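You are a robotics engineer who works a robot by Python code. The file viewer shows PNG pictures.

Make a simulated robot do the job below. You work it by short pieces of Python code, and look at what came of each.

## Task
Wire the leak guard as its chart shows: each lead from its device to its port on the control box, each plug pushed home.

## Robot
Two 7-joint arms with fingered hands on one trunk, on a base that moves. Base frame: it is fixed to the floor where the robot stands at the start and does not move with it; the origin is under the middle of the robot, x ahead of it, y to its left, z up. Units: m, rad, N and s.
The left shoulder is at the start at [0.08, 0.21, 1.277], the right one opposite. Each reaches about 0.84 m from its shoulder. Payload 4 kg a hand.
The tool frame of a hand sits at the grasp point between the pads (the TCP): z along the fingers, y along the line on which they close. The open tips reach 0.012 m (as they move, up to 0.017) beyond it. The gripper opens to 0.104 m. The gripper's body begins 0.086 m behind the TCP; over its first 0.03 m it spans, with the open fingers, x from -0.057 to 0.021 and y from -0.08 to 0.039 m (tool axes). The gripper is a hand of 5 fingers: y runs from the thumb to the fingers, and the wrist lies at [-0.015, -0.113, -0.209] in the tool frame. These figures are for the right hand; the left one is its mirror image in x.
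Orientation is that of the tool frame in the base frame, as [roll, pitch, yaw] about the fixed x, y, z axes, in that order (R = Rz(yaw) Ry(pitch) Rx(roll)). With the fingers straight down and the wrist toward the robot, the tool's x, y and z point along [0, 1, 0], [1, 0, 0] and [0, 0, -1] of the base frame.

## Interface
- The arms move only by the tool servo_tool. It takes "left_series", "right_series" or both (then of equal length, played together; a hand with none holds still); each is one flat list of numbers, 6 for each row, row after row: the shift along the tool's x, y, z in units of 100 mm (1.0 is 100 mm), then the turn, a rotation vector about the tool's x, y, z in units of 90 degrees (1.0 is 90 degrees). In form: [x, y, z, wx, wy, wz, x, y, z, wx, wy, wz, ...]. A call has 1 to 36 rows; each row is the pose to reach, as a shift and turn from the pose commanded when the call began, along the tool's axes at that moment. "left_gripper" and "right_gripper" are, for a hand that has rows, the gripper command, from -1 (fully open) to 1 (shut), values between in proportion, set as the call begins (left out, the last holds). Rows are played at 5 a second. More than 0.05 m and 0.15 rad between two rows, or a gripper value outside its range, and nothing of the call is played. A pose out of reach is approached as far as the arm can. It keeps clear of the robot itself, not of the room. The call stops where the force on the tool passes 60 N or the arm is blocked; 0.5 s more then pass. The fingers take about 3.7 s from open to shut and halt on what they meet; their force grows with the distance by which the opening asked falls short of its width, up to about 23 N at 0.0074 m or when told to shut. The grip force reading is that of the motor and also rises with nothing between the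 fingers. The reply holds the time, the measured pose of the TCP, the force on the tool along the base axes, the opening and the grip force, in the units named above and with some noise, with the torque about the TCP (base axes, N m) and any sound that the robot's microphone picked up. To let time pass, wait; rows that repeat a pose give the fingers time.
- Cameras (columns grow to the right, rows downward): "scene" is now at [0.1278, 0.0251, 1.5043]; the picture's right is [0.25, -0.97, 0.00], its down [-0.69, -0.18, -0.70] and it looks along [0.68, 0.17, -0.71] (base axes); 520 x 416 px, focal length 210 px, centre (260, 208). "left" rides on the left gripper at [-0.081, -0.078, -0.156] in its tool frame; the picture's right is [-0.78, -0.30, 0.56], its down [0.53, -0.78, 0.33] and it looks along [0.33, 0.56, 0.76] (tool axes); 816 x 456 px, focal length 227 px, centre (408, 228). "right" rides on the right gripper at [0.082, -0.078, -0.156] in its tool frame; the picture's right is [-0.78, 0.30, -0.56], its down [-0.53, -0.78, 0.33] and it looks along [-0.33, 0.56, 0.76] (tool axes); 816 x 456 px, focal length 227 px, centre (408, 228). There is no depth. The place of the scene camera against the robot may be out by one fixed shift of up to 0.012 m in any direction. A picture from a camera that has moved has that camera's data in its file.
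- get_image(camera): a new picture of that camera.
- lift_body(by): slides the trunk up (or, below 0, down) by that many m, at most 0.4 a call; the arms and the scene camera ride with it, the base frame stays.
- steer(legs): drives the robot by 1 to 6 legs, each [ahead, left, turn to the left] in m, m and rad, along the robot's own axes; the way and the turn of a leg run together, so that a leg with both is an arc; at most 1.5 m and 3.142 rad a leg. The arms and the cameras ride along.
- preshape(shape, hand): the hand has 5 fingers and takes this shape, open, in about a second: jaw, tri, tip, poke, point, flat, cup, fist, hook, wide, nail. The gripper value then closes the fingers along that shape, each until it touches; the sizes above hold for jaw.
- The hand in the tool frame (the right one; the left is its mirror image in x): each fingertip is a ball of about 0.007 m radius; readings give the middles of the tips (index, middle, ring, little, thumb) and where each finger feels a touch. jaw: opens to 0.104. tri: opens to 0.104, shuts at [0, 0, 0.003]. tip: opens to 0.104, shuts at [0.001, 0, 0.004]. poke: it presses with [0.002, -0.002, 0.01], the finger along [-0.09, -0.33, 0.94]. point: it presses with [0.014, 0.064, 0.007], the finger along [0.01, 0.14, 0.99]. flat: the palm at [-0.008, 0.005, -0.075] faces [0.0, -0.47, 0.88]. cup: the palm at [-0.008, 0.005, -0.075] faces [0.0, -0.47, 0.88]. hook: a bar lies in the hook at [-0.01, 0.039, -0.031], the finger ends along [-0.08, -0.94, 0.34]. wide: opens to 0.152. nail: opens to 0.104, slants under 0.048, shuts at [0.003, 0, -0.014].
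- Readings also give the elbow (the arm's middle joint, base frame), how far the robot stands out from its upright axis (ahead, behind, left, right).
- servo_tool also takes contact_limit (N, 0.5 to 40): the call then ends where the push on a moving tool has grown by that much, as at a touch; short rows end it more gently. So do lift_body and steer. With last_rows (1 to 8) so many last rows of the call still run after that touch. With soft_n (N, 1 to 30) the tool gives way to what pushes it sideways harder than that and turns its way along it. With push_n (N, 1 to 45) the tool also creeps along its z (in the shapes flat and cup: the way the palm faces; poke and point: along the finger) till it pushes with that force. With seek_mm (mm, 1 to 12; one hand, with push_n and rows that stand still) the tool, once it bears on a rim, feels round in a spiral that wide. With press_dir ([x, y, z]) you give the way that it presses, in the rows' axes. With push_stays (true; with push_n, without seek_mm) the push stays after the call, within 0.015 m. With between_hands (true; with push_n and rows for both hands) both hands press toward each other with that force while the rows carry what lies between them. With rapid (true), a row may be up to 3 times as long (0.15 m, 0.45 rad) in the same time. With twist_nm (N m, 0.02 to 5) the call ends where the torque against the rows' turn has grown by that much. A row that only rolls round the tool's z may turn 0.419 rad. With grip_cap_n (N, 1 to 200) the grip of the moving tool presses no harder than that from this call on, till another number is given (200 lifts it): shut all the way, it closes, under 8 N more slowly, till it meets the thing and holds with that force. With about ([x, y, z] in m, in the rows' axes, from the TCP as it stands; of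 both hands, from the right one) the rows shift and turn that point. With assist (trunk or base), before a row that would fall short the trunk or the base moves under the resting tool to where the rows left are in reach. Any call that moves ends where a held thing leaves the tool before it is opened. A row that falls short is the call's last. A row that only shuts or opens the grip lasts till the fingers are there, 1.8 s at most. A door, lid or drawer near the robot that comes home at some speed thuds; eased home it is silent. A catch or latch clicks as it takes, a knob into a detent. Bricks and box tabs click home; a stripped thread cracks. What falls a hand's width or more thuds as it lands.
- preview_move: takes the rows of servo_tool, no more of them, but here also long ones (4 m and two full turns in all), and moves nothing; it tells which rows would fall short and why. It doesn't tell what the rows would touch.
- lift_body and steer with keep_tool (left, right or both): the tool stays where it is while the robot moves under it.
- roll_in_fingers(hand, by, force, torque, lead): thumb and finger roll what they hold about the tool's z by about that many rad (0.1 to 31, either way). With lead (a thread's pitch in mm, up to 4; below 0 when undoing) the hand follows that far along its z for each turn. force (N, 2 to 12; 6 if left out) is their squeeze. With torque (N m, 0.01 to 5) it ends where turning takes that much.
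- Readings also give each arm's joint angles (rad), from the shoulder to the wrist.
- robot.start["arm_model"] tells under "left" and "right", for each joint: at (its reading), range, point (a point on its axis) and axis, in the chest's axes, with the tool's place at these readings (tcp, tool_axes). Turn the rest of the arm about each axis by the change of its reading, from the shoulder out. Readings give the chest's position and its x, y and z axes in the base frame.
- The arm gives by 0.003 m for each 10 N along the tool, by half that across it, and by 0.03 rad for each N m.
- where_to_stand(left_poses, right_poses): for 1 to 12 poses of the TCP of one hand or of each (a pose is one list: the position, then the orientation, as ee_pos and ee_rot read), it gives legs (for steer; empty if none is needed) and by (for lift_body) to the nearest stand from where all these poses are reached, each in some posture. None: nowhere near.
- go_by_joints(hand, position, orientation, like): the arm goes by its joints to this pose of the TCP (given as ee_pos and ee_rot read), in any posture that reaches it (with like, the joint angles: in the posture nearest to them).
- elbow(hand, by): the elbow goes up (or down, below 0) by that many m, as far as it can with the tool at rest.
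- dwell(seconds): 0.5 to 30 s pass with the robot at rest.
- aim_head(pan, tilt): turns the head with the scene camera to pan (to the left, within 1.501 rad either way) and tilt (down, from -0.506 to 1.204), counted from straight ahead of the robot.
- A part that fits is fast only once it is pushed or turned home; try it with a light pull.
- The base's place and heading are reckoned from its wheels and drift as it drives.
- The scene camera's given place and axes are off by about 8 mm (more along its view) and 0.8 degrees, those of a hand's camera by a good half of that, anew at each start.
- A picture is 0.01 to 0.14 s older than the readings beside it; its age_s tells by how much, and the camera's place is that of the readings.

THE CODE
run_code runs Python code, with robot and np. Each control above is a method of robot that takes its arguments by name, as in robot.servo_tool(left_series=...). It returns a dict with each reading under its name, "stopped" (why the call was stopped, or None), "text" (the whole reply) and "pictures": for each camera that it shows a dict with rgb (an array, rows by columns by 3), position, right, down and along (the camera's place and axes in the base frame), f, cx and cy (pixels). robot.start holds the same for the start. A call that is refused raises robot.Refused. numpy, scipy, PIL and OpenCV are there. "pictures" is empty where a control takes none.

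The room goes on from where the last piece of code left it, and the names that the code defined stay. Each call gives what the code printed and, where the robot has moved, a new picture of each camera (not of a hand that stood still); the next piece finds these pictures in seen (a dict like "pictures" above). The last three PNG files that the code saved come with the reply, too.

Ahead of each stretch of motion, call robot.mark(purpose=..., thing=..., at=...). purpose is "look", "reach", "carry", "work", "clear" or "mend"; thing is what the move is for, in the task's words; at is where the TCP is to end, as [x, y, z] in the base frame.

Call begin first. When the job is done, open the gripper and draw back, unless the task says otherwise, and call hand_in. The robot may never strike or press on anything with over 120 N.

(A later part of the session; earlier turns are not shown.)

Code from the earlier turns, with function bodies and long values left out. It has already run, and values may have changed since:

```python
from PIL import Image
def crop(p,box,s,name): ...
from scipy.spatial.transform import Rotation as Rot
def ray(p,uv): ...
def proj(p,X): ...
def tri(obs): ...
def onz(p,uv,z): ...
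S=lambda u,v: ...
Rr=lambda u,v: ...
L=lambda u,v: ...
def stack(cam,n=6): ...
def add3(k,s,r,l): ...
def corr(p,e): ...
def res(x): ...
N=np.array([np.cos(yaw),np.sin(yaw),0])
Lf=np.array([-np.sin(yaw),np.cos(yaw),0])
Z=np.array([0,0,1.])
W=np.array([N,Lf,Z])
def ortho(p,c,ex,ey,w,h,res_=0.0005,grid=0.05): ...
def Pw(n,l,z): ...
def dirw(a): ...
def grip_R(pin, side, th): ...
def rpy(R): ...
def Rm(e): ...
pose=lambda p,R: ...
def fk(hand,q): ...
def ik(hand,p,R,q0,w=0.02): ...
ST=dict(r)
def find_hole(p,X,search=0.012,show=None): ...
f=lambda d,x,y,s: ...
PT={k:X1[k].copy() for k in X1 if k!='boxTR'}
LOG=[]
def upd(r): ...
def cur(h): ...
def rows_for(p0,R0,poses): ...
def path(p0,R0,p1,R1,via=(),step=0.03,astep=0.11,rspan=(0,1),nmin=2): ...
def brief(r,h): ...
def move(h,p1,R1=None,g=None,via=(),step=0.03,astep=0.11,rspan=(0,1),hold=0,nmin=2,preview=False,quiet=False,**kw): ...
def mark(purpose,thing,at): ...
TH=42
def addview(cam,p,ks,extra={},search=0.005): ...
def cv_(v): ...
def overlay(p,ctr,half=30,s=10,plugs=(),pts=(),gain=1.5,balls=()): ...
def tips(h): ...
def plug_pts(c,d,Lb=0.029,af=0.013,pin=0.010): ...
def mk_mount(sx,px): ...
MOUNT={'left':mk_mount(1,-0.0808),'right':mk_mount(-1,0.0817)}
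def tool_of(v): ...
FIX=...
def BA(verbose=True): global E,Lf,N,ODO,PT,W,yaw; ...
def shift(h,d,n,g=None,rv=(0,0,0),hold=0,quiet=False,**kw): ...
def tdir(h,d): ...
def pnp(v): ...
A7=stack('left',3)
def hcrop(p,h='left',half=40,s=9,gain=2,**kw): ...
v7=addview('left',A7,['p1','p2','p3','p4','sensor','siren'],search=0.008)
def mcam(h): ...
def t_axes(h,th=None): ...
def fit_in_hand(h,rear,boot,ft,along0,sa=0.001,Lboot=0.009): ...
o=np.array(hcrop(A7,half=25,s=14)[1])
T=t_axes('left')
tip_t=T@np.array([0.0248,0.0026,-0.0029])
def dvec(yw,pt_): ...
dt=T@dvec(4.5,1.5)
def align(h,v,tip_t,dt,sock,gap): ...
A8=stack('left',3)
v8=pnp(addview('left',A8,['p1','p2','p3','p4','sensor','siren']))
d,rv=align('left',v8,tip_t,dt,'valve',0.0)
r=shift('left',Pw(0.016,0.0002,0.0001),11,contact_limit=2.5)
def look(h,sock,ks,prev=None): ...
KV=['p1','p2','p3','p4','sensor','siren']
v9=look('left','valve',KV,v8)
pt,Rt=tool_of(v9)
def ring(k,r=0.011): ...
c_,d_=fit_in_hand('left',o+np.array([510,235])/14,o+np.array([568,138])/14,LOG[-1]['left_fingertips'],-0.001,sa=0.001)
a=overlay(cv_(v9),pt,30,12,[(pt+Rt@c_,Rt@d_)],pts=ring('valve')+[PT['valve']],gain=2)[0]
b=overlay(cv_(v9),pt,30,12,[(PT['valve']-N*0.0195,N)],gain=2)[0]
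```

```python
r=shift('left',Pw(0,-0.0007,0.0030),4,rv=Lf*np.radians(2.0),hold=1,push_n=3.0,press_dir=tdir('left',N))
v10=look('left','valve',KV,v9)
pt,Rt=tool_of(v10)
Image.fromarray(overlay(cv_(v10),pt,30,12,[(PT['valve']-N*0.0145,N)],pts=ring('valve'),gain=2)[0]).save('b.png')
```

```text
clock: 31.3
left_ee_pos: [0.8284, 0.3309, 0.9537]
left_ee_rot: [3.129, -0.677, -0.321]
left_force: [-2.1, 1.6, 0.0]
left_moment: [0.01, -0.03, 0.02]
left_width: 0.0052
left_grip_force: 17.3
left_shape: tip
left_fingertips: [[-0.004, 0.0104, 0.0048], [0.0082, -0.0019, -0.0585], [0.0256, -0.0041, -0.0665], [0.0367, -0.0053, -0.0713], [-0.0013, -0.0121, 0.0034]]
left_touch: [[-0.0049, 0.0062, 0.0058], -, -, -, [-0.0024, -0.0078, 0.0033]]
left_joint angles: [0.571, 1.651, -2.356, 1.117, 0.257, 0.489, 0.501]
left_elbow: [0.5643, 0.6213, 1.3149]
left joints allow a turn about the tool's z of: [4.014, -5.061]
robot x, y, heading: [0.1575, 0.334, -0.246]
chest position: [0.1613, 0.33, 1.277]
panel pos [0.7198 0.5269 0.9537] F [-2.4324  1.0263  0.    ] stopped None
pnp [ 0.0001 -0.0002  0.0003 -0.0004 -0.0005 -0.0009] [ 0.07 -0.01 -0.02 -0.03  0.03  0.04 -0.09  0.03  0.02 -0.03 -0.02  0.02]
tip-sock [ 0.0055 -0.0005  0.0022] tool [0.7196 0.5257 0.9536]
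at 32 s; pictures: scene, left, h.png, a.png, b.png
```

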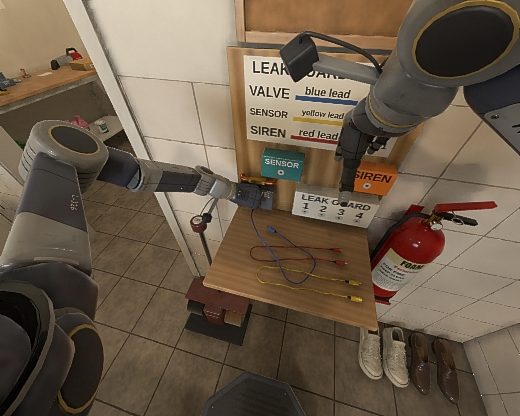

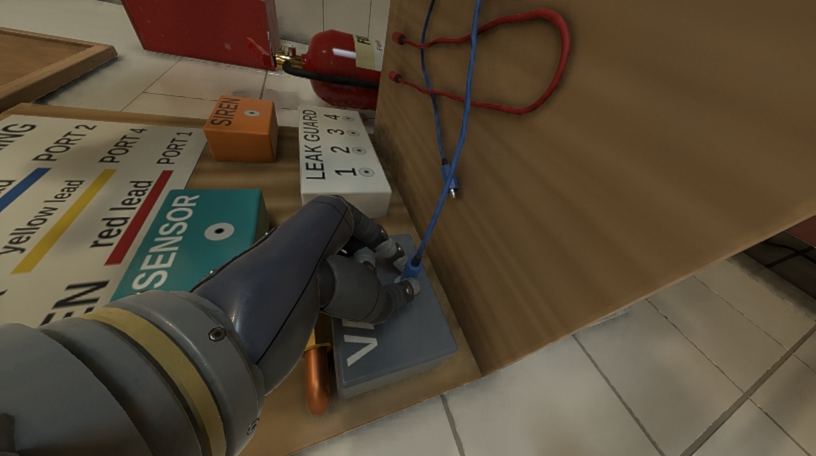

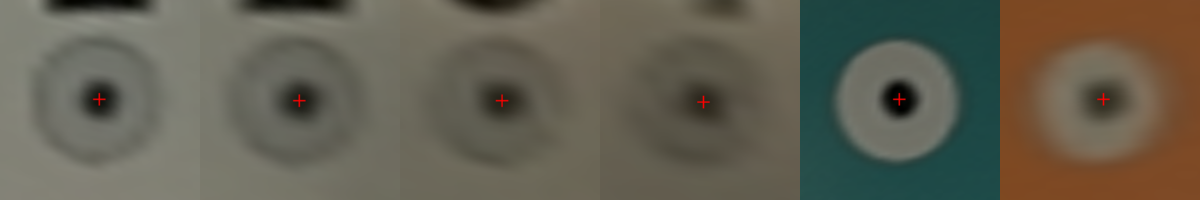

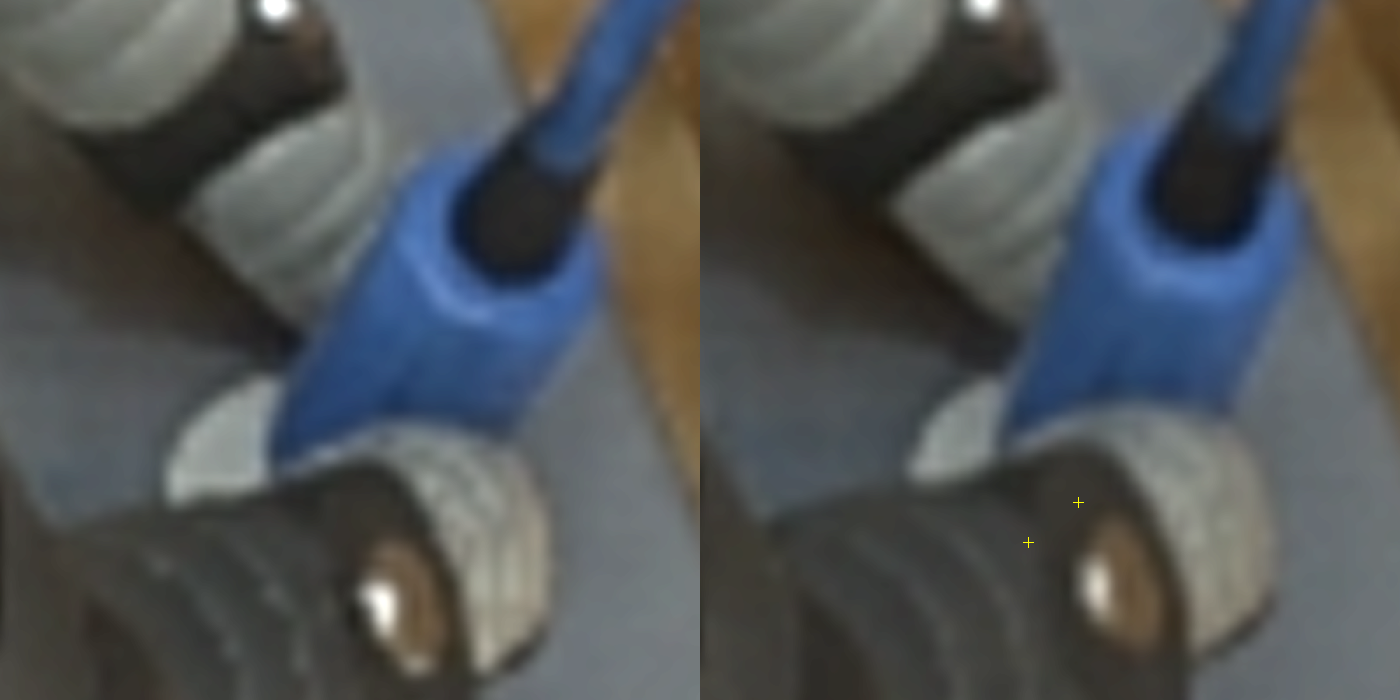

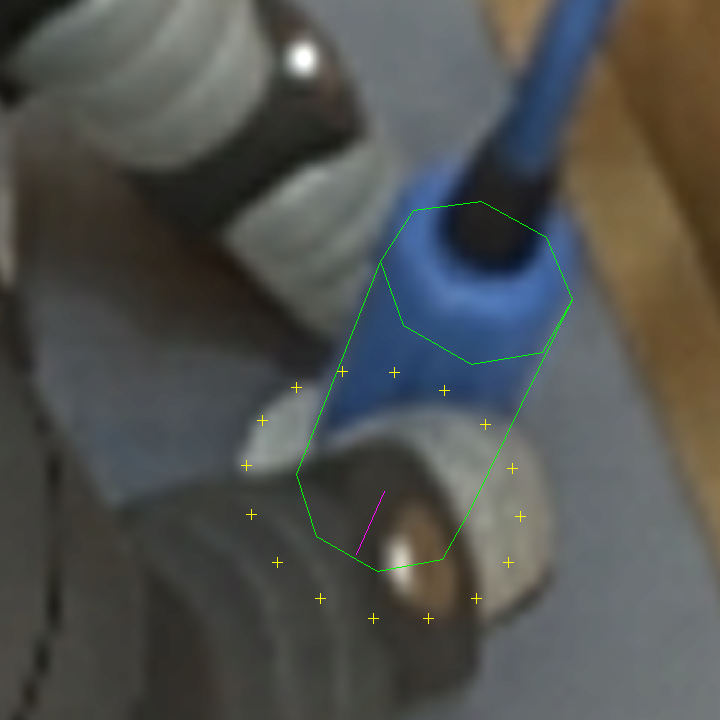

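```python
r=shift('left',[0,0,0],6,push_n=10.0,press_dir=tdir('left',N))
def look(h,sock,ks,prev=None):
    A=stack(h,3);v=pnp(addview(h,A,ks));pt,Rt=tool_of(v)
    print('tip-sock',W@(pt+Rt@tip_t-PT[sock]),'tool',W@pt)
    ims=[overlay(cv_(w),tool_of(w)[0],30,12,[(PT[sock]-N*0.0145,N)],pts=ring(sock),gain=2)[0] for w in ([prev] if prev else [])+[v]]
    import os;os.remove('h.png')
    Image.fromarray(np.hstack(ims)).save('a.png');return v
v11=look('left','valve',KV,v10)
```

```text
clock: 33.2
left_ee_pos: [0.8306, 0.3276, 0.9546]
left_ee_rot: [3.126, -0.672, -0.326]
left_force: [-8.8, 2.5, 1.5]
left_mean force: [-6.11, 1.21, 0.97]
left_moment: [0.03, 0.06, 0.03]
left_width: 0.0051
left_grip_force: 23.3
left_shape: tip
left_fingertips: [[-0.0009, 0.0098, 0.0044], [0.0082, -0.0019, -0.0585], [0.0256, -0.0041, -0.0665], [0.0367, -0.0053, -0.0713], [-0.0028, -0.0109, 0.0015]]
left_touch: [[-0.0023, 0.006, 0.005], -, -, -, [-0.0041, -0.0076, 0.0033]]
left_joint angles: [0.552, 1.644, -2.361, 1.084, 0.255, 0.513, 0.515]
left_elbow: [0.5655, 0.6179, 1.3144]
left joints allow a turn about the tool's z of: [4.014, -4.887]
robot x, y, heading: [0.1574, 0.3341, -0.246]
chest position: [0.1586, 0.3302, 1.2752]
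panel pos [0.7228 0.5242 0.9546] F [-9.1454  0.2287  1.5   ] stopped None
pnp [-0.0005 -0.0003 -0.0005  0.0001 -0.0009 -0.0007] [ 0.04 -0.04 -0.08 -0.09  0.09  0.03 -0.06  0.02 -0.04  0.01  0.02  0.05]
tip-sock [ 0.0086 -0.0016  0.0024] tool [0.7228 0.5247 0.9539]
at 33 s; pictures: scene, a.png
```

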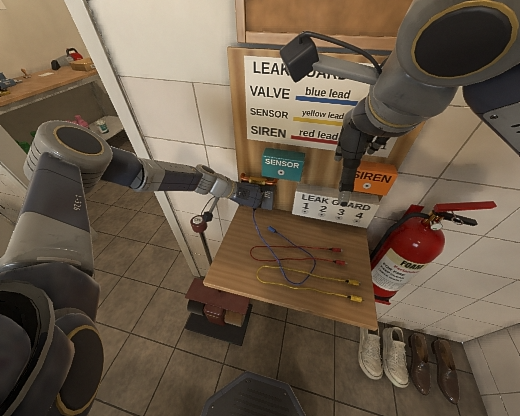

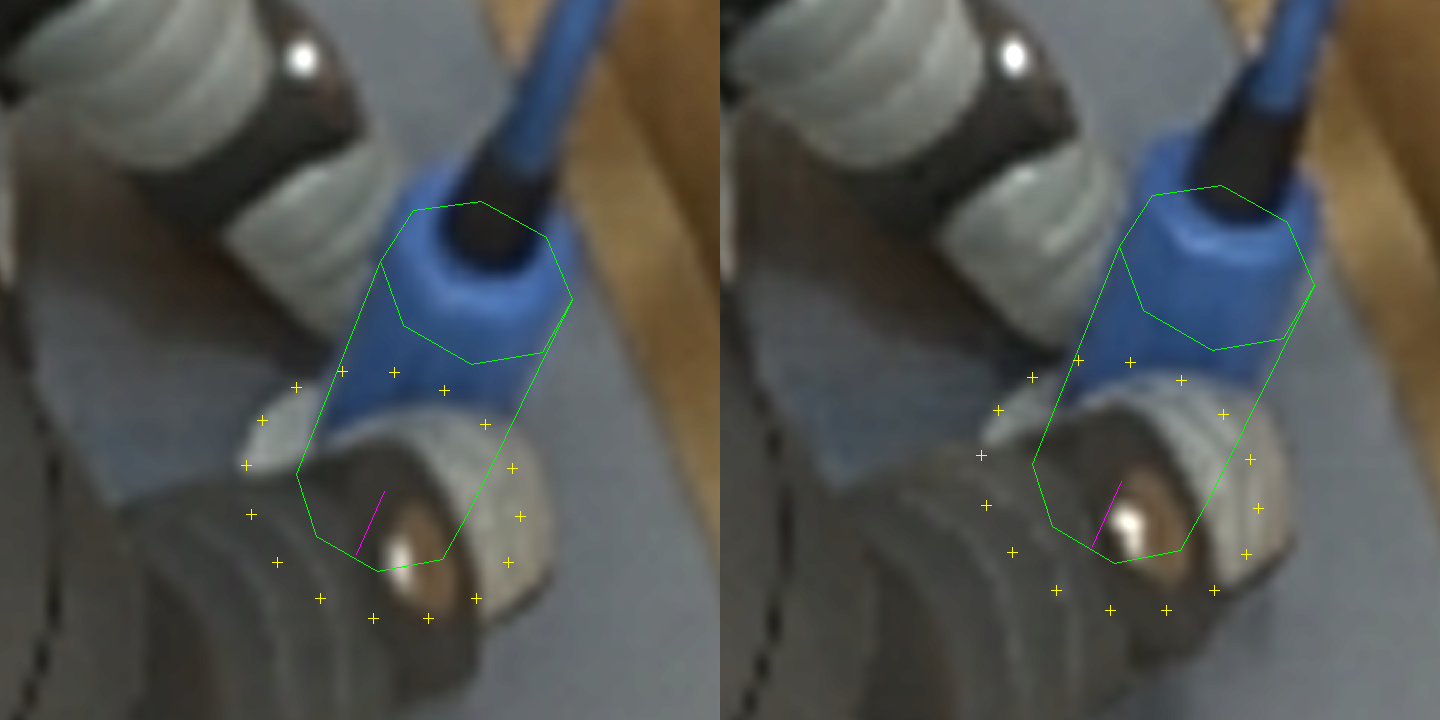

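```python
mark('mend','blue lead, plug at the valve',cur('left')[0]-N*0.002)
r=shift('left',-N*0.003,2,quiet=True);print(W@r['left_force'],W@cur('left')[0])
pr_=Pw(0.675,0.33,0.965);Rr_=grip_R(dirw(10),1,TH)
mark('look','blue plug at the valve socket',pr_)
r=upd(robot.preshape(shape='tip',hand='right'))
move('right',pr_,Rr_,via=[Pw(0.58,0.30,1.03)],step=0.04,preview=True)
```

```text
[-5.7529  0.6884  1.    ] [0.7225 0.5244 0.9548]
23 every row is in reach
right fingertips at the last pose, as now bent (base frame): [[0.741, 0.209, 0.962], [0.712, 0.15, 1.005], [0.718, 0.146, 1.021], [0.724, 0.143, 1.032], [0.732, 0.093, 0.964]]
at 35 s; pictures: scene
```

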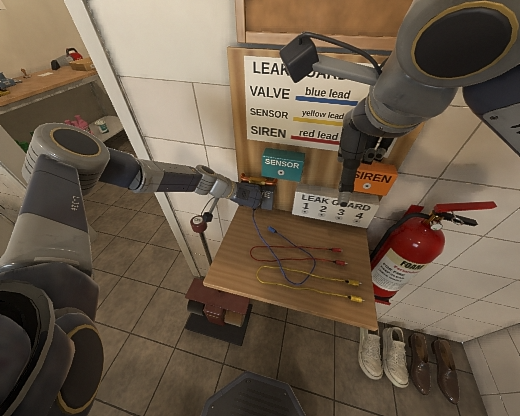

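```python
def both(psl,psr,gl=None,gr=None,preview=False,**kw):
    n=max(len(psl),len(psr));psl=psl+[psl[-1]]*(n-len(psl));psr=psr+[psr[-1]]*(n-len(psr))
    a=dict(left_series=rows_for(*cur('left'),psl),right_series=rows_for(*cur('right'),psr))
    if preview:
        r=robot.preview_move(**a);print(n,r['text']);return r
    if gl is not None:a['left_gripper']=gl
    if gr is not None:a['right_gripper']=gr
    r=upd(robot.servo_tool(**a,**kw));print(r['text']);print(W@cur('left')[0],W@cur('right')[0]);return r
pL,RL=cur('left')
r=both(path(pL,RL,pL-N*0.003,RL,nmin=3),path(*cur('right'),pr_,Rr_,via=[Pw(0.58,0.30,1.03)],step=0.04,astep=0.13),gr=0.33)
R12=stack('right',4);A12=stack('left',3)
v12=pnp(addview('left',A12,['sensor']))
vr12=pnp(addview('right',R12,['p2','p3','p4','sensor','siren'],search=0.008))
a=overlay(cv_(vr12),PT['valve']-N*0.015,30,14,gain=2)[0];b=overlay(cv_(vr12),PT['valve']-N*0.015,30,14,[(PT['valve']-N*0.0145,N)],pts=ring('valve'),gain=2)[0]
Image.fromarray(np.hstack([a,b])).save('a.png')
```

```text
clock: 39.5
left_ee_pos: [0.8282, 0.3296, 0.9546]
left_ee_rot: [3.13, -0.677, -0.324]
left_force: [-2.5, 2.1, -0.1]
left_moment: [0.02, 0.05, 0.02]
left_width: 0.0048
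left_grip_force: 22.6
left_shape: tip
left_fingertips: [[-0.0009, 0.0098, 0.0044], [0.0082, -0.0019, -0.0585], [0.0256, -0.0041, -0.0665], [0.0367, -0.0053, -0.0713], [-0.001, -0.011, 0.0018]]
left_touch: [[-0.0018, 0.0056, 0.0043], -, -, -, [-0.0009, -0.007, 0.0041]]
left_joint angles: [0.576, 1.642, -2.334, 1.112, 0.209, 0.49, 0.534]
left_elbow: [0.5652, 0.6253, 1.312]
right_ee_pos: [0.7358, 0.1509, 0.9668]
right_ee_rot: [-3.138, 0.735, 3.068]
right_force: [0.7, 0.3, -0.3]
right_moment: [-0.02, 0.0, -0.02]
right_width: 0.0344
right_grip_force: 0.1
right_shape: tip
right_fingertips: [[-0.0001, 0.0247, 0.0036], [-0.0085, -0.0044, -0.0468], [-0.0249, -0.0068, -0.0557], [-0.0367, -0.0086, -0.061], [0.0003, -0.0252, 0.0035]]
right_joint angles: [0.333, 1.775, -2.459, 1.374, 1.026, 0.258, -0.117]
right_elbow: [0.4226, -0.0615, 1.3539]
left joints allow a turn about the tool's z of: [4.014, -5.061]
right joints allow a turn about the tool's z of: [5.411, -4.189]
trunk travel left (down, up): [-0.651, 0.189]
robot x, y, heading: [0.1575, 0.334, -0.246]
stands out: [0.67, 0.27, 0.459, 0.39]
chest position: [0.1615, 0.3295, 1.2752]
chest axes: [[0.9703, -0.2418, -0.0031], [0.2418, 0.9703, -0.0006], [0.0031, -0.0002, 1.0]]
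head pan, tilt: [0.251, 0.792]
[0.72   0.5256 0.9546] [0.675  0.3295 0.9668]
pnp [ 0.0006  0.0003  0.0005 -0.0006  0.0022 -0.0005] [0.03 0.02]
pnp [ 0.0023  0.0026  0.0053 -0.0119 -0.0101 -0.0008] [ 1.04 -1.45 -0.03  0.18 -0.24  0.1 ]
at 40 s; pictures: scene, right, h.png, a.png
```

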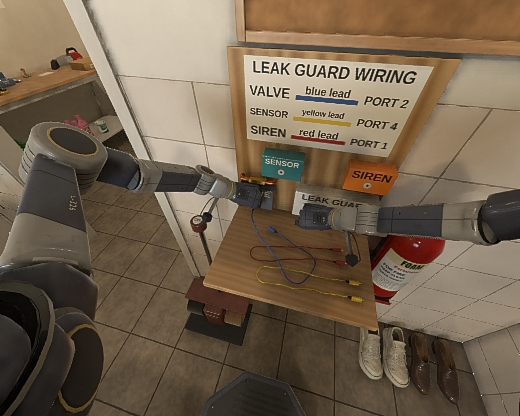

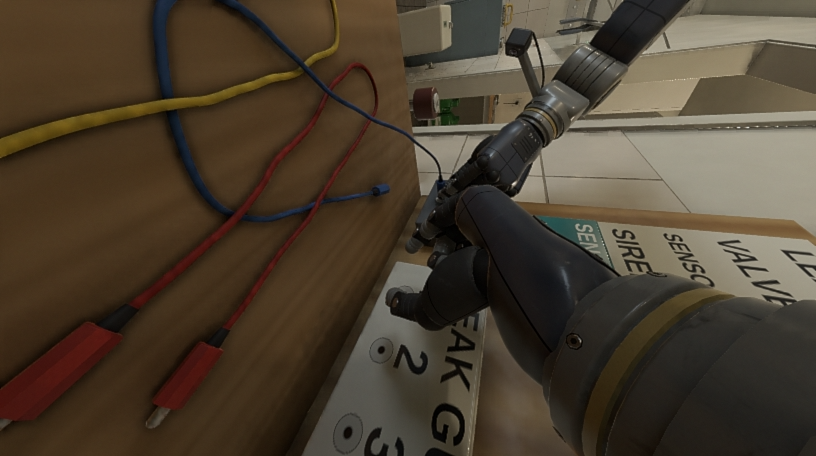

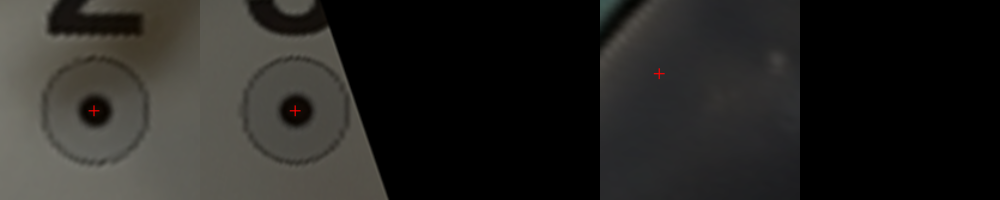

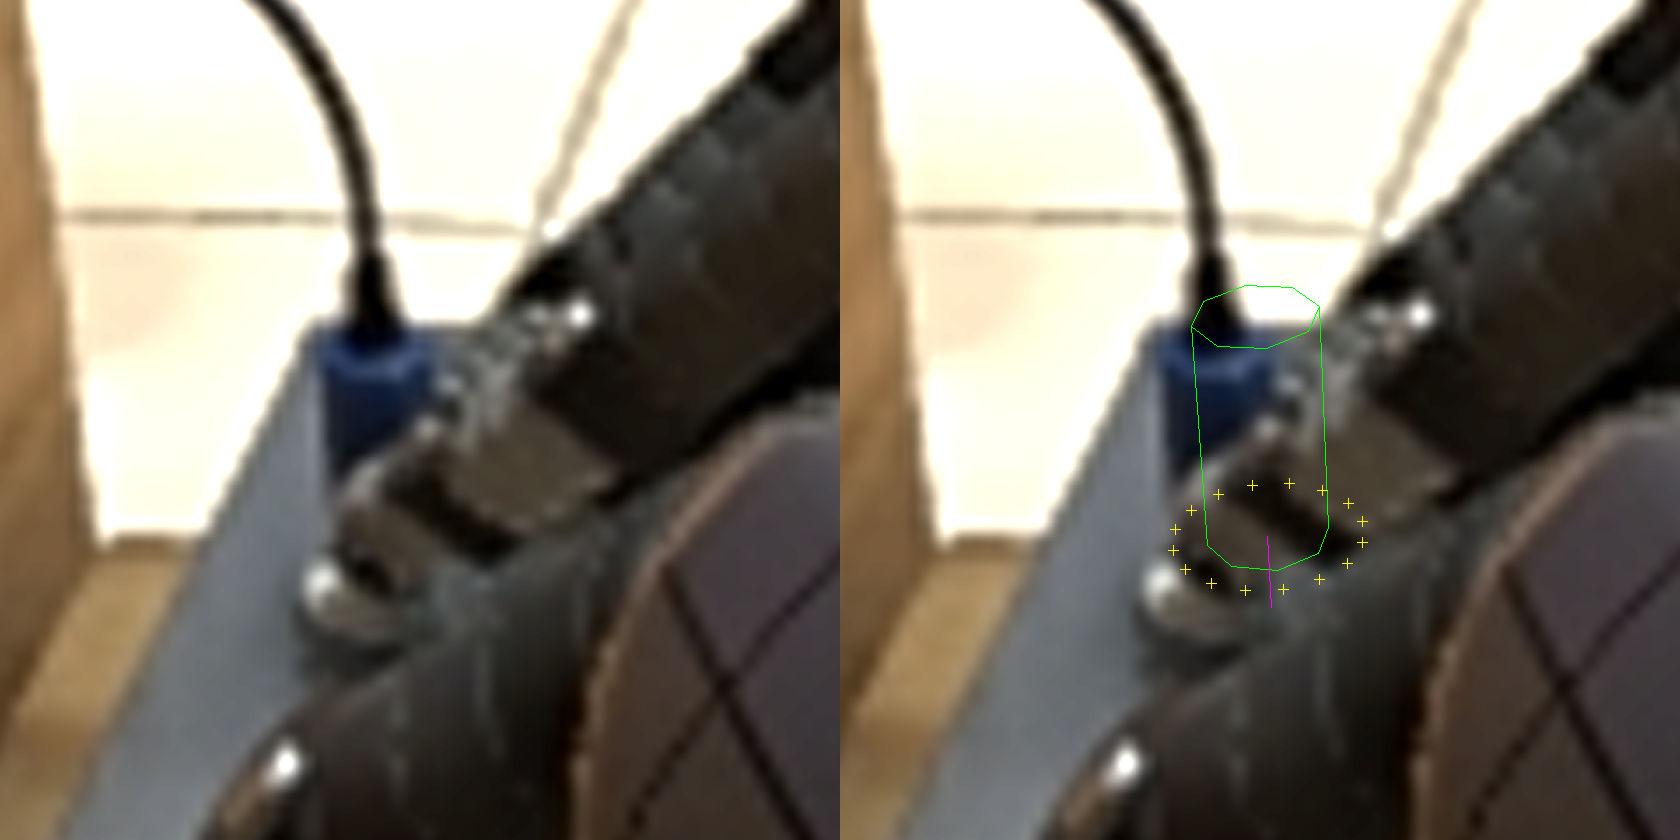

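```python
vr12['obs'].pop('sensor');pnp(vr12)
ftr=np.array(ST['right_fingertips'])
a,oa=hcrop(R12,'right',half=45,s=8,gain=2.5,balls=[ftr[0],ftr[4]])
b,ob=overlay(cv_(vr12),PT['valve']-N*0.015,20,18,[(PT['valve']-N*0.0145,N)],pts=ring('valve'),gain=1.7)
c_,oc=overlay(cv_(v12),PT['valve']-N*0.025,30,12,gain=2.2)
d_,od=overlay(cv_(vr12),PT['valve']-N*0.015,20,18,gain=1.7)
Image.fromarray(np.vstack([np.hstack([a,b]),np.hstack([c_,d_])])).save('a.png');print(oa,ob,oc)
Image.fromarray(A12['rgb']).save('b.png')
crop(R12,(0,280,260,456),5,'c.png')
```

```text
pnp [ 0.0013  0.0009 -0.0004 -0.0021  0.0013 -0.0011] [0.03 0.01 0.01 0.02]
(np.int64(364), np.int64(225)) (np.int64(421), np.int64(171)) (np.int64(383), np.int64(238))
at 40 s; pictures: a.png, b.png, c.png
```

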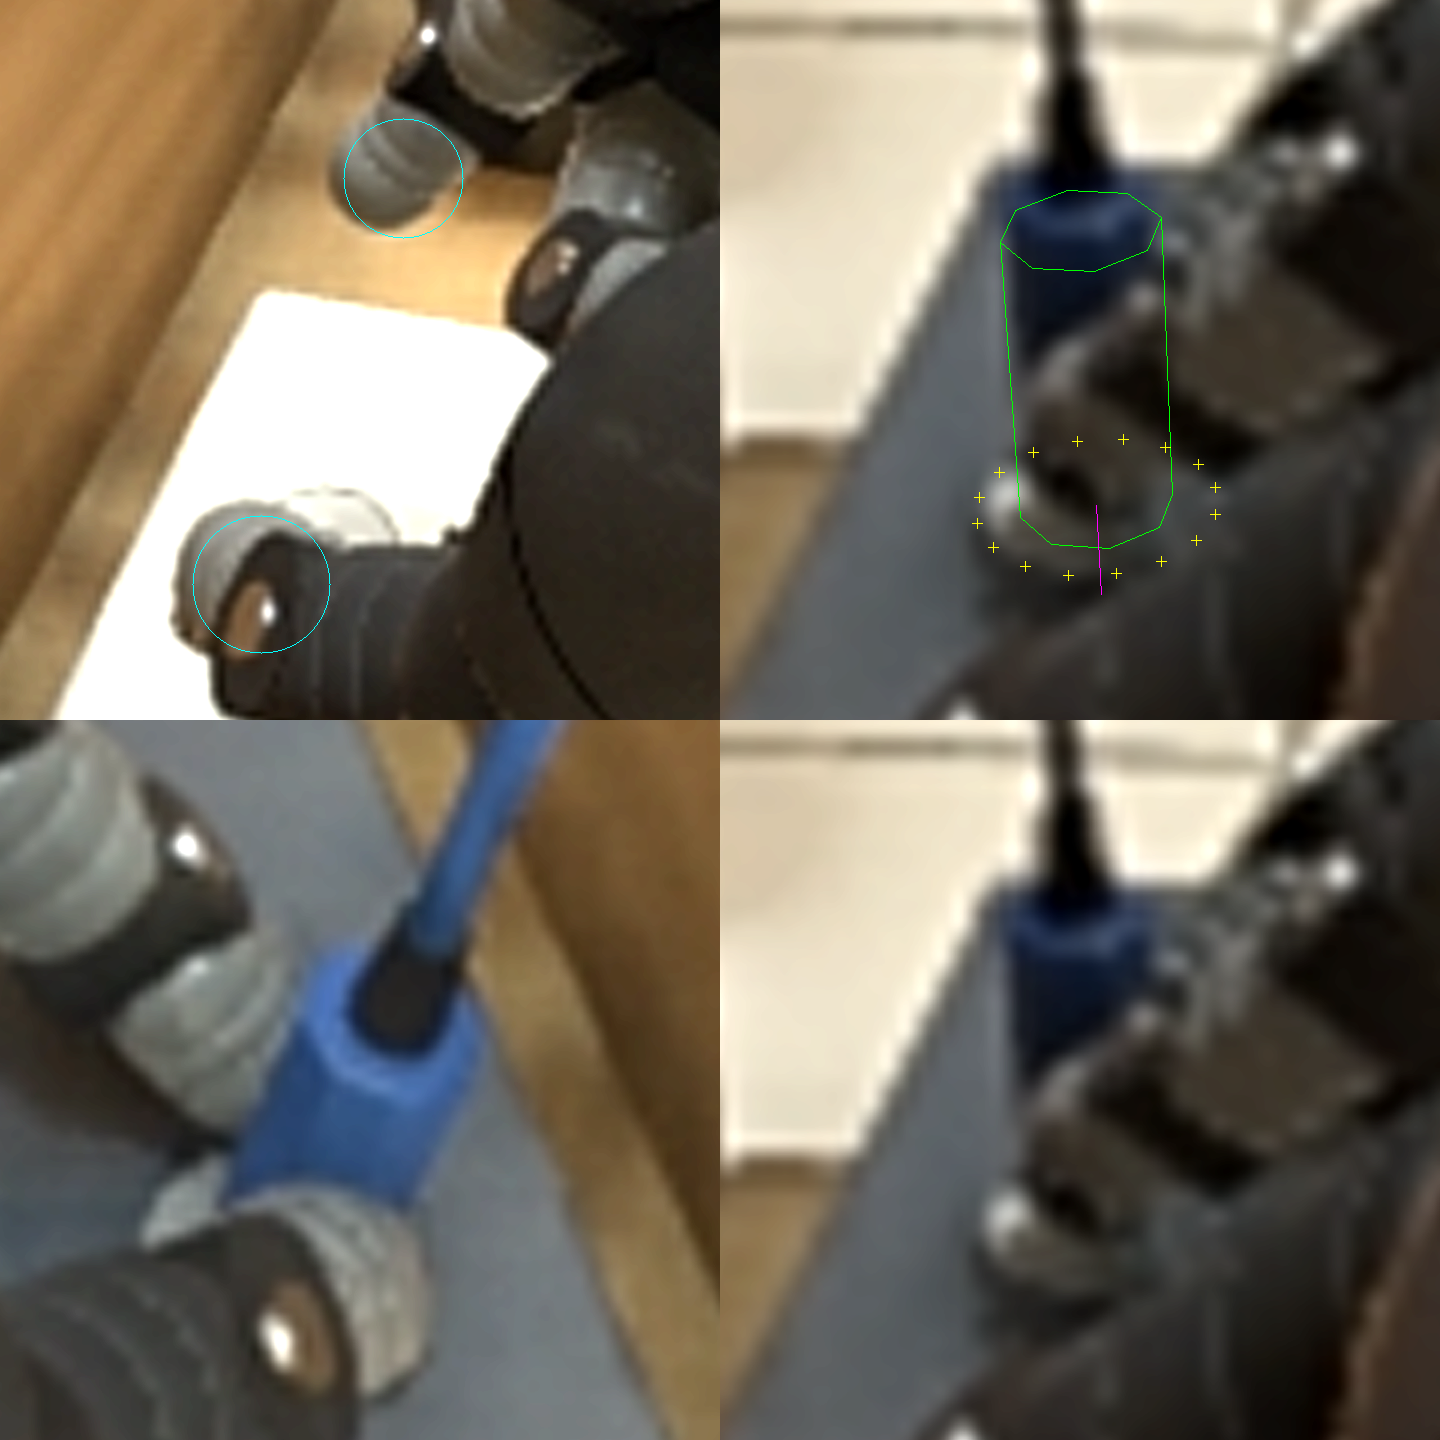

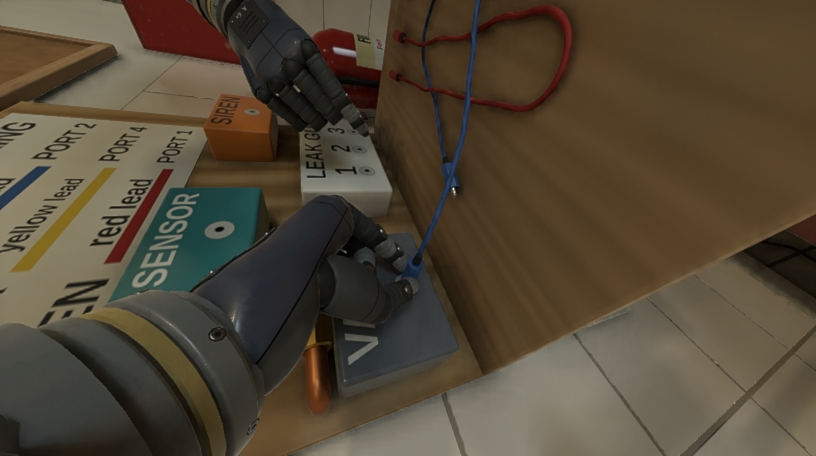

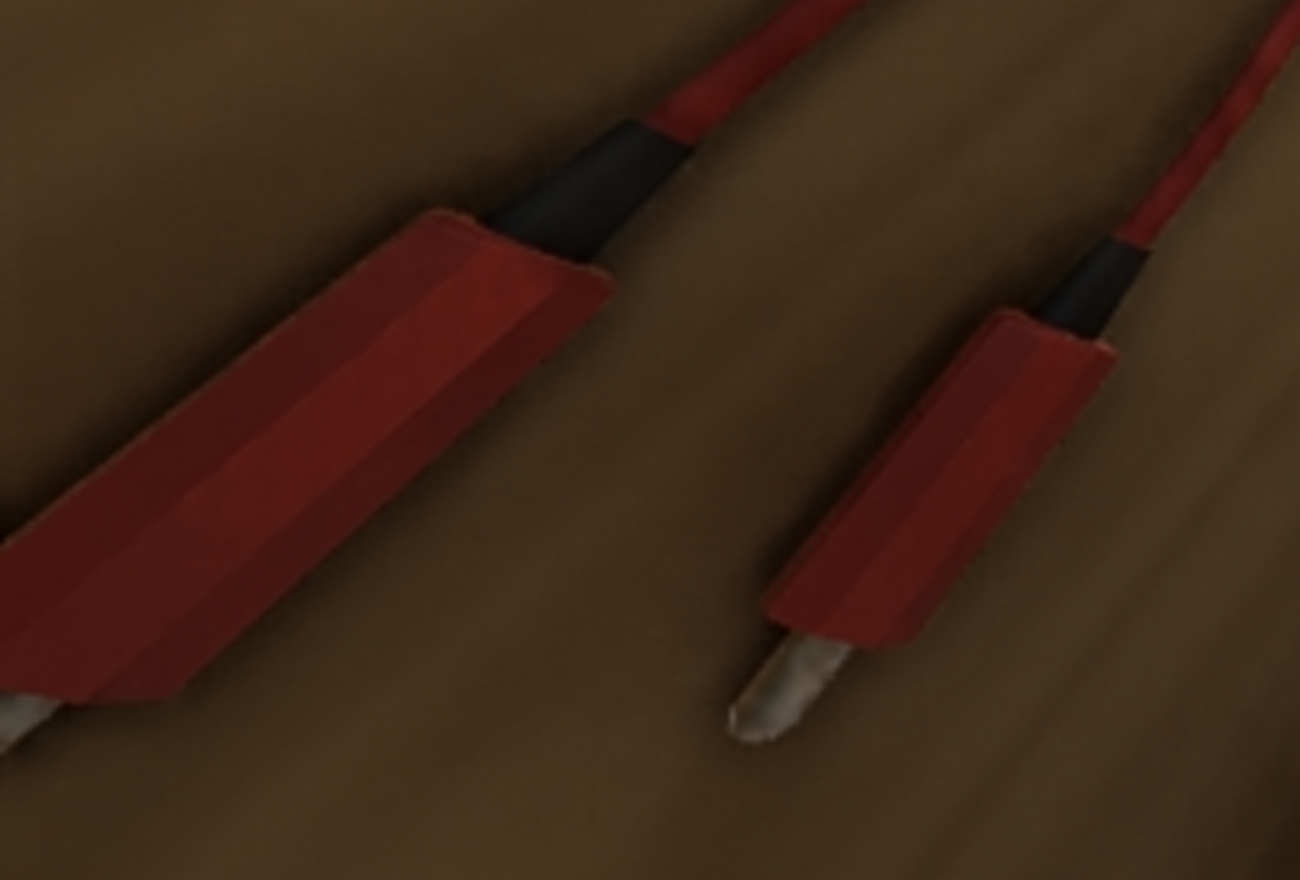

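```python
FIX+=[('right',MOUNT['right'],ftr[0],np.array(oa)+np.array([387,172])/8),('right',MOUNT['right'],ftr[4],np.array(oa)+np.array([247,572])/8)]
for k in('p1','p2','siren'):v12['obs'][k]=find_hole(cv_(v12),PT[k],0.004)[0]
vr12['obs']['boxBL']=np.array(oa)+np.array([260,288])/8
vr12['obs']['redA']=np.array([0,280])+np.array([957,468])/5
BA()
g=[onz(cv_(vr12),np.array([0,280])+np.array(uv)/5,0.887) for uv in[(1133,241),(1061,328),(838,627),(741,740)]]
print([W@a for a in g],np.linalg.norm(np.diff(g,axis=0),axis=1))
Xr,e1=tri([(cv_(vr12),np.array(od)+np.array([357,197])/18),(cv_(v12),np.array(oc)+np.array([396,297])/12)])
Xb,e2=tri([(cv_(vr12),np.array(od)+np.array([348,80])/18),(cv_(v12),np.array(oc)+np.array([436,208])/12)])
print('rear',W@(Xr-PT['valve']),e1,'boot',W@(Xb-PT['valve']),e2)
```

```text
cost 48.86127593477419 558 yaw -14.4249541147244
scene [ 0.0113  0.0102 -0.0082 -0.0013  0.0072 -0.0008 -0.0004] [0.0019 0.0018 0.0021 0.0026 0.0028 0.0024 0.0019]
right [ 0.0009  0.001  -0.006   0.004   0.0001 -0.0009 -0.0006] [0.0006 0.0007 0.0011 0.0022 0.0019 0.0021 0.0017]
left [ 0.0046 -0.0051 -0.0099  0.0006  0.      0.0036 -0.0001] [0.0005 0.0006 0.0008 0.002  0.0013 0.0016 0.0014]
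sensor [0.7385 0.4417 1.1025] [0.0005 0.0005 0.0007]
valve [0.7387 0.5267 0.9474] [0.0007 0.0005 0.0008]
siren [0.7387 0.1812 1.1023] [0.0009 0.0007 0.0007]
p1 [0.7386 0.3417 0.9474] [0.0006 0.0005 0.0006]
p2 [0.7386 0.2815 0.9474] [0.0007 0.0006 0.0006]
p3 [0.7386 0.2213 0.9473] [0.0007 0.0007 0.0006]
p4 [0.7385 0.1612 0.9473] [0.0008 0.0008 0.0007]
blueA [0.6359 0.4704 0.8868] [0.001  0.0006 0.0008]
blueB [0.6749 0.4461 0.8869] [0.0011 0.0006 0.001 ]
redA [0.6432 0.2141 0.8878] [0.0011 0.0007 0.0012]
redB [0.5942 0.2016 0.8877] [0.0012 0.001  0.0014]
yelA [0.5393 0.1597 0.8875] [0.0011 0.001  0.0013]
yelB [0.4871 0.1579 0.8877] [0.001  0.0011 0.0014]
[('s', 1.0), ('r', 0.9), ('l', 0.6), ('s', 0.2), ('r', 0.1), ('l', 0.1), ('s', 0.7), ('r', 0.5), ('l', 0.4), ('l', 0.4), ('l', 0.2), ('l', 0.0), ('l', 0.1), ('r', 0.1), ('s', 0.2), ('l', 0.0), ('l', 0.1), ('l', 0.1), ('l', 0.1), ('l', 0.1), ('r', 0.3)] [[1.4, 0.6], [-0.6, -0.0], [0.4, -0.2], [-0.4, 0.1], [0.5, -0.1], [0.0, 0.1]]
[array([0.6406, 0.2382, 0.887 ]), array([0.6414, 0.2281, 0.887 ]), array([0.6461, 0.2   , 0.887 ]), array([0.6464, 0.191 , 0.887 ])] [0.0101 0.0285 0.0091]
rear [-0.0325 -0.0004 -0.0005] [[-0.1, -0.0], [-0.1, 0.0]] boot [-0.0435 -0.     -0.0006] [[0.1, 0.1], [0.2, -0.1]]
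at 40 s; pictures: none, as the robot has not moved
```

```python
mark('work','blue lead, push the plug home in the valve',cur('left')[0]+N*0.005)
r=shift('left',Pw(0,0.0015,0.0003),8,push_n=15.0,press_dir=tdir('left',N))
def look2(h,sock,ks,ks2,half2=20):
    h2='right' if h=='left' else 'left'
    v=pnp(addview(h,stack(h,3),ks));w=pnp(addview(h2,stack(h2,3),ks2));pt,Rt=tool_of(v);print('tool',W@pt)
    home=[(PT[sock]-N*0.0145,N)];s2=360//half2
    a,v['o']=overlay(cv_(v),PT[sock]-N*0.025,30,12,gain=2.2);b,w['o']=overlay(cv_(w),PT[sock]-N*0.02,half2,s2,gain=1.7);v['s']=12;w['s']=s2
    c,_=overlay(cv_(v),PT[sock]-N*0.025,30,12,home,ring(sock),gain=2.2);d,_=overlay(cv_(w),PT[sock]-N*0.02,half2,s2,home,ring(sock),gain=1.7)
    import os;os.remove('h.png')
    Image.fromarray(np.vstack([np.hstack([a,b]),np.hstack([c,d])])).save('a.png');return v,w
def tri2(v,w,a,b,sock):
    X,e=tri([(cv_(v),np.array(v['o'])+np.array(a)/v['s']),(cv_(w),np.array(w['o'])+(np.array(b)-[720,0])/w['s'])]);print(W@(X-PT[sock]),e);return X
v13,w13=look2('left','valve',['p1','p2','sensor','siren'],['p2','p3'])
```

```text
clock: 41.3
left_ee_pos: [0.8361, 0.3281, 0.9561]
left_ee_rot: [3.127, -0.674, -0.327]
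left_force: [-14.1, 5.5, 2.4]
left_moment: [0.02, -0.04, 0.04]
left_width: 0.0052
left_grip_force: 23.1
left_shape: tip
left_fingertips: [[-0.0009, 0.0098, 0.0044], [0.0082, -0.0019, -0.0585], [0.0256, -0.0041, -0.0665], [0.0367, -0.0053, -0.0713], [-0.0023, -0.0106, 0.0018]]
left_touch: [[-0.0015, 0.0059, 0.0043], -, -, [0.0454, 0.0086, -0.0403], [-0.0021, -0.0076, 0.0053]]
left_joint angles: [0.548, 1.632, -2.342, 1.052, 0.206, 0.529, 0.553]
left_elbow: [0.5677, 0.6181, 1.3063]
left joints allow a turn about the tool's z of: [4.014, -4.712]
robot x, y, heading: [0.1574, 0.3341, -0.246]
chest position: [0.159, 0.3299, 1.2748]
heard: snap
panel pos [0.728  0.526  0.9561] F [-15.0256   1.8141   2.4   ] stopped None
pnp [-0.0002 -0.0009  0.0005  0.0003  0.0003 -0.0004] [-0.03 -0.03 -0.03 -0.02  0.02 -0.04  0.02  0.07]
pnp [-0.0008 -0.0002  0.0004  0.0008 -0.0008  0.0011] [-0.01  0.05 -0.02 -0.05]
tool [0.7279 0.5259 0.9544]
at 41 s; pictures: scene, left, a.png
```

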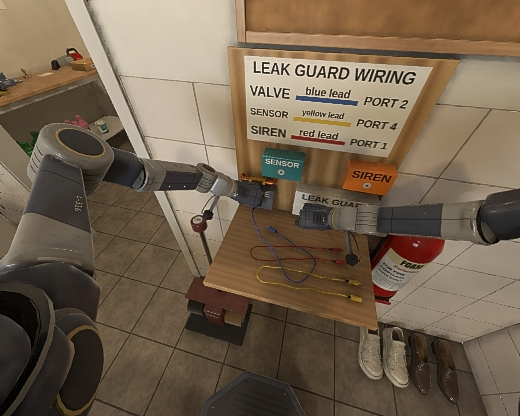

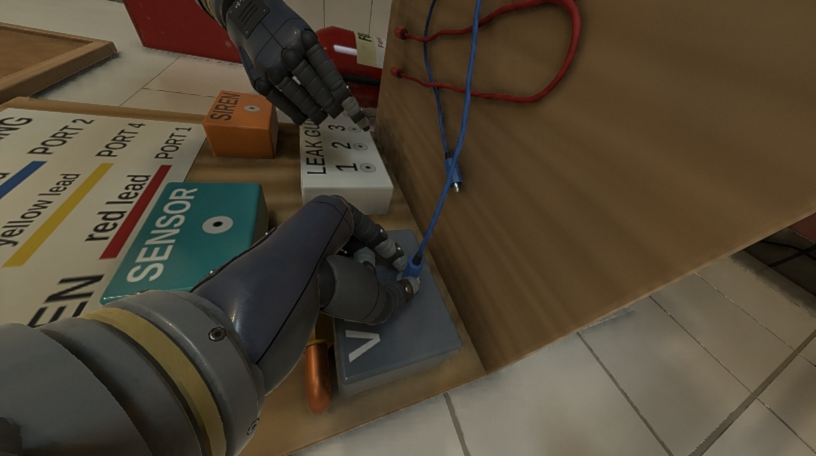

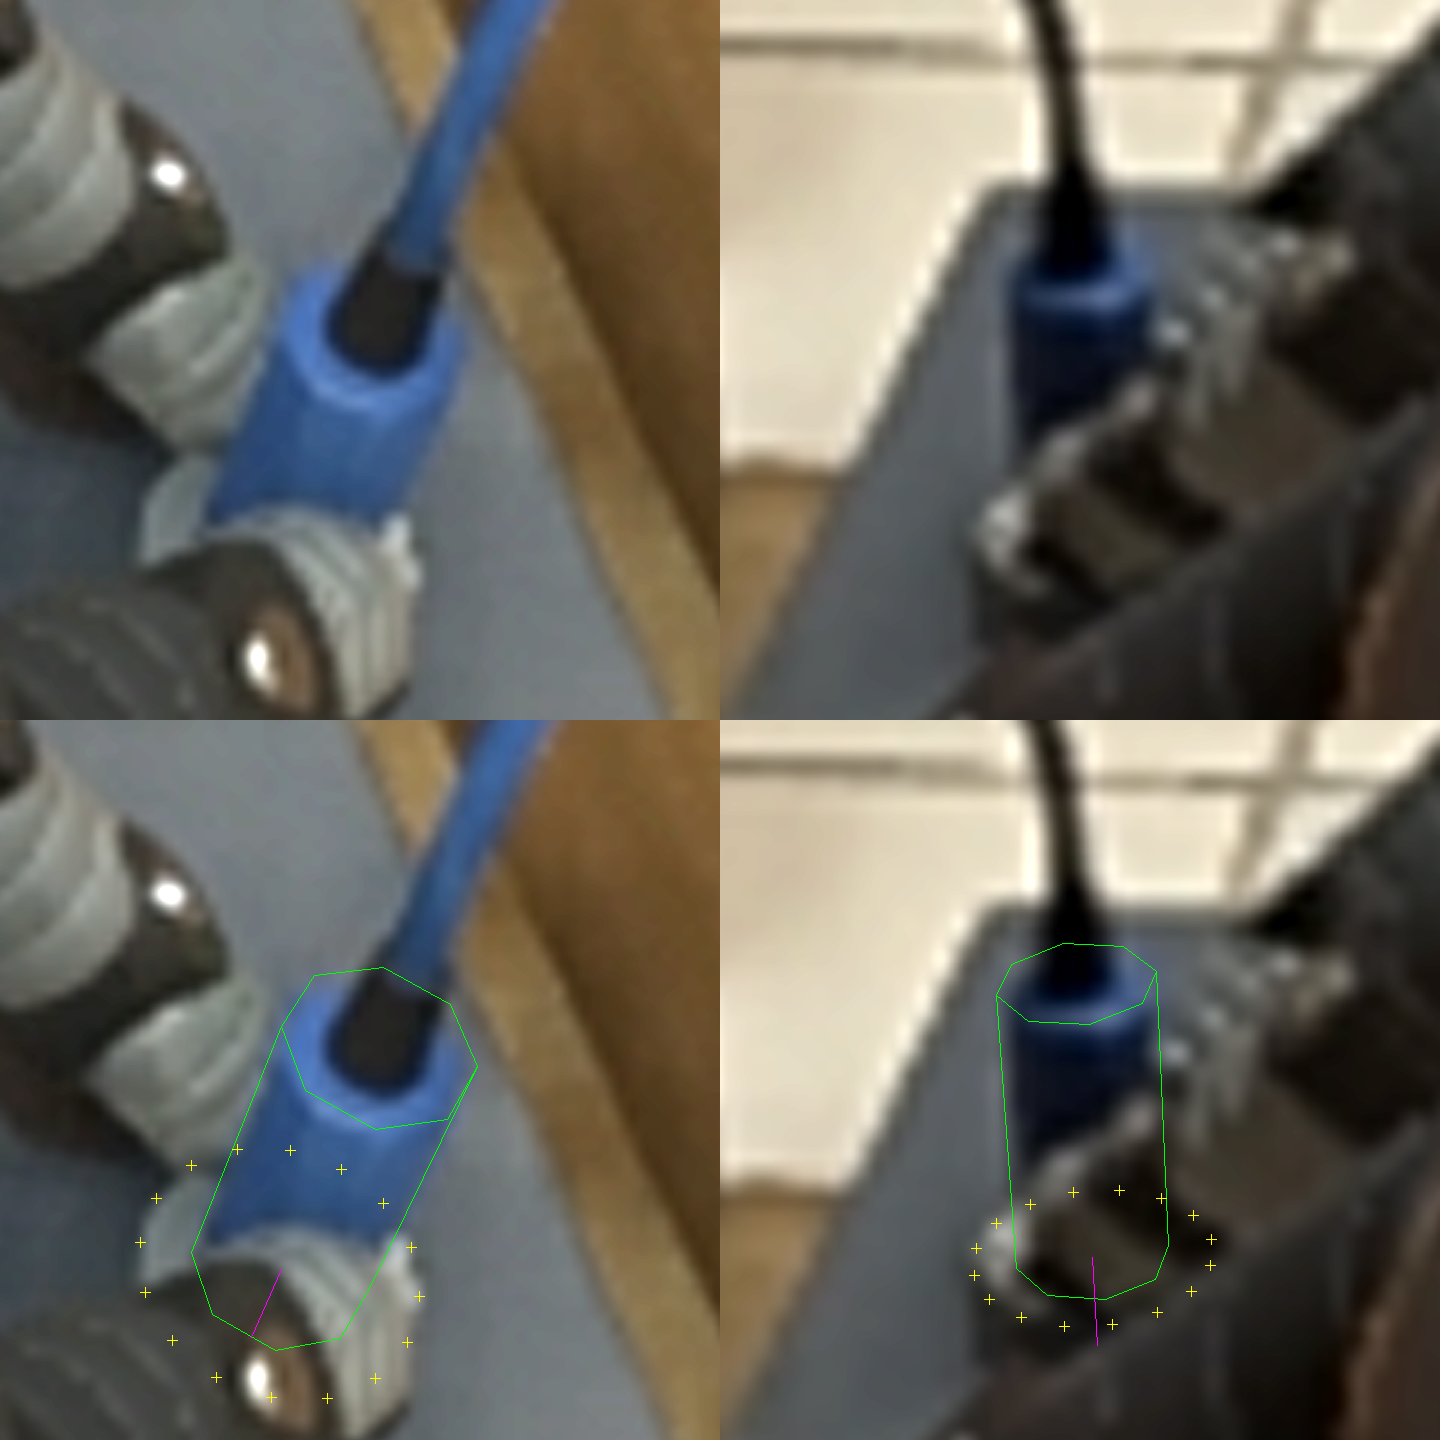

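```python
tri2(v13,w13,(373,335),(1080,274),'valve')
r=shift('left',-N*0.016+Z*-0.0008,6,hold=3,contact_limit=19.0)
```

```text
[-0.0279  0.      0.0003] [[-0.1, 0.0], [-0.0, -0.0]]
clock: 44.1
left_ee_pos: [0.8241, 0.3272, 0.9561]
left_ee_rot: [3.121, -0.676, -0.321]
left_force: [-1.6, -1.1, 2.5]
left_mean force: [-0.06, -2.9, 3.14]
left_moment: [0.01, 0.04, 0.05]
left_width: 0.0009
left_grip_force: 4.7
left_shape: tip
left_fingertips: [[-0.003, -0.0005, 0.0025], [0.0084, -0.0035, -0.0505], [0.0256, -0.0069, -0.0578], [0.0373, -0.0086, -0.0638], [0.0066, 0.0014, -0.0008]]
left_joint angles: [0.597, 1.635, -2.295, 1.134, 0.143, 0.483, 0.574]
left_elbow: [0.5626, 0.6314, 1.3078]
left joints allow a turn about the tool's z of: [4.014, -5.236]
robot x, y, heading: [0.1575, 0.3341, -0.246]
chest position: [0.1617, 0.3295, 1.2756]
stopped in row 9 (left hand): the held thing left the tool; the commanded pose is now the measured one
panel pos [0.7166 0.5222 0.9561] F [-1.2755 -1.4639  2.5   ] stopped stopped in row 9 (left hand): the held thing left the tool; the commanded pose is now the measured one
at 44 s; pictures: scene, left
```

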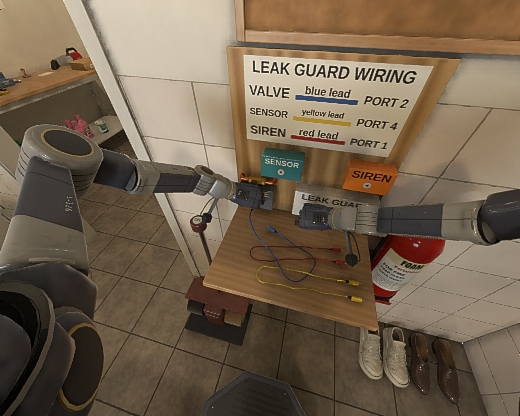

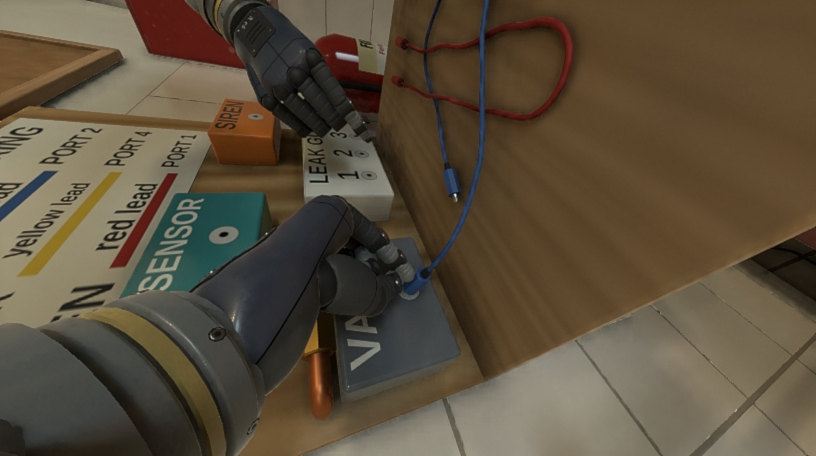

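```python
v14,w14=look2('left','valve',['p1','p2','sensor','siren'],['p2','p3'])
```

```text
pnp [-0.     -0.0004  0.0002 -0.0005  0.0007  0.0006] [ 0.01  0.02  0.01 -0.01 -0.01 -0.06  0.    0.05]
pnp [ 0.0003  0.      0.0001  0.      0.0004 -0.0005] [-0.01 -0.    0.02  0.  ]
tool [0.7174 0.5225 0.956 ]
at 44 s; pictures: a.png
```

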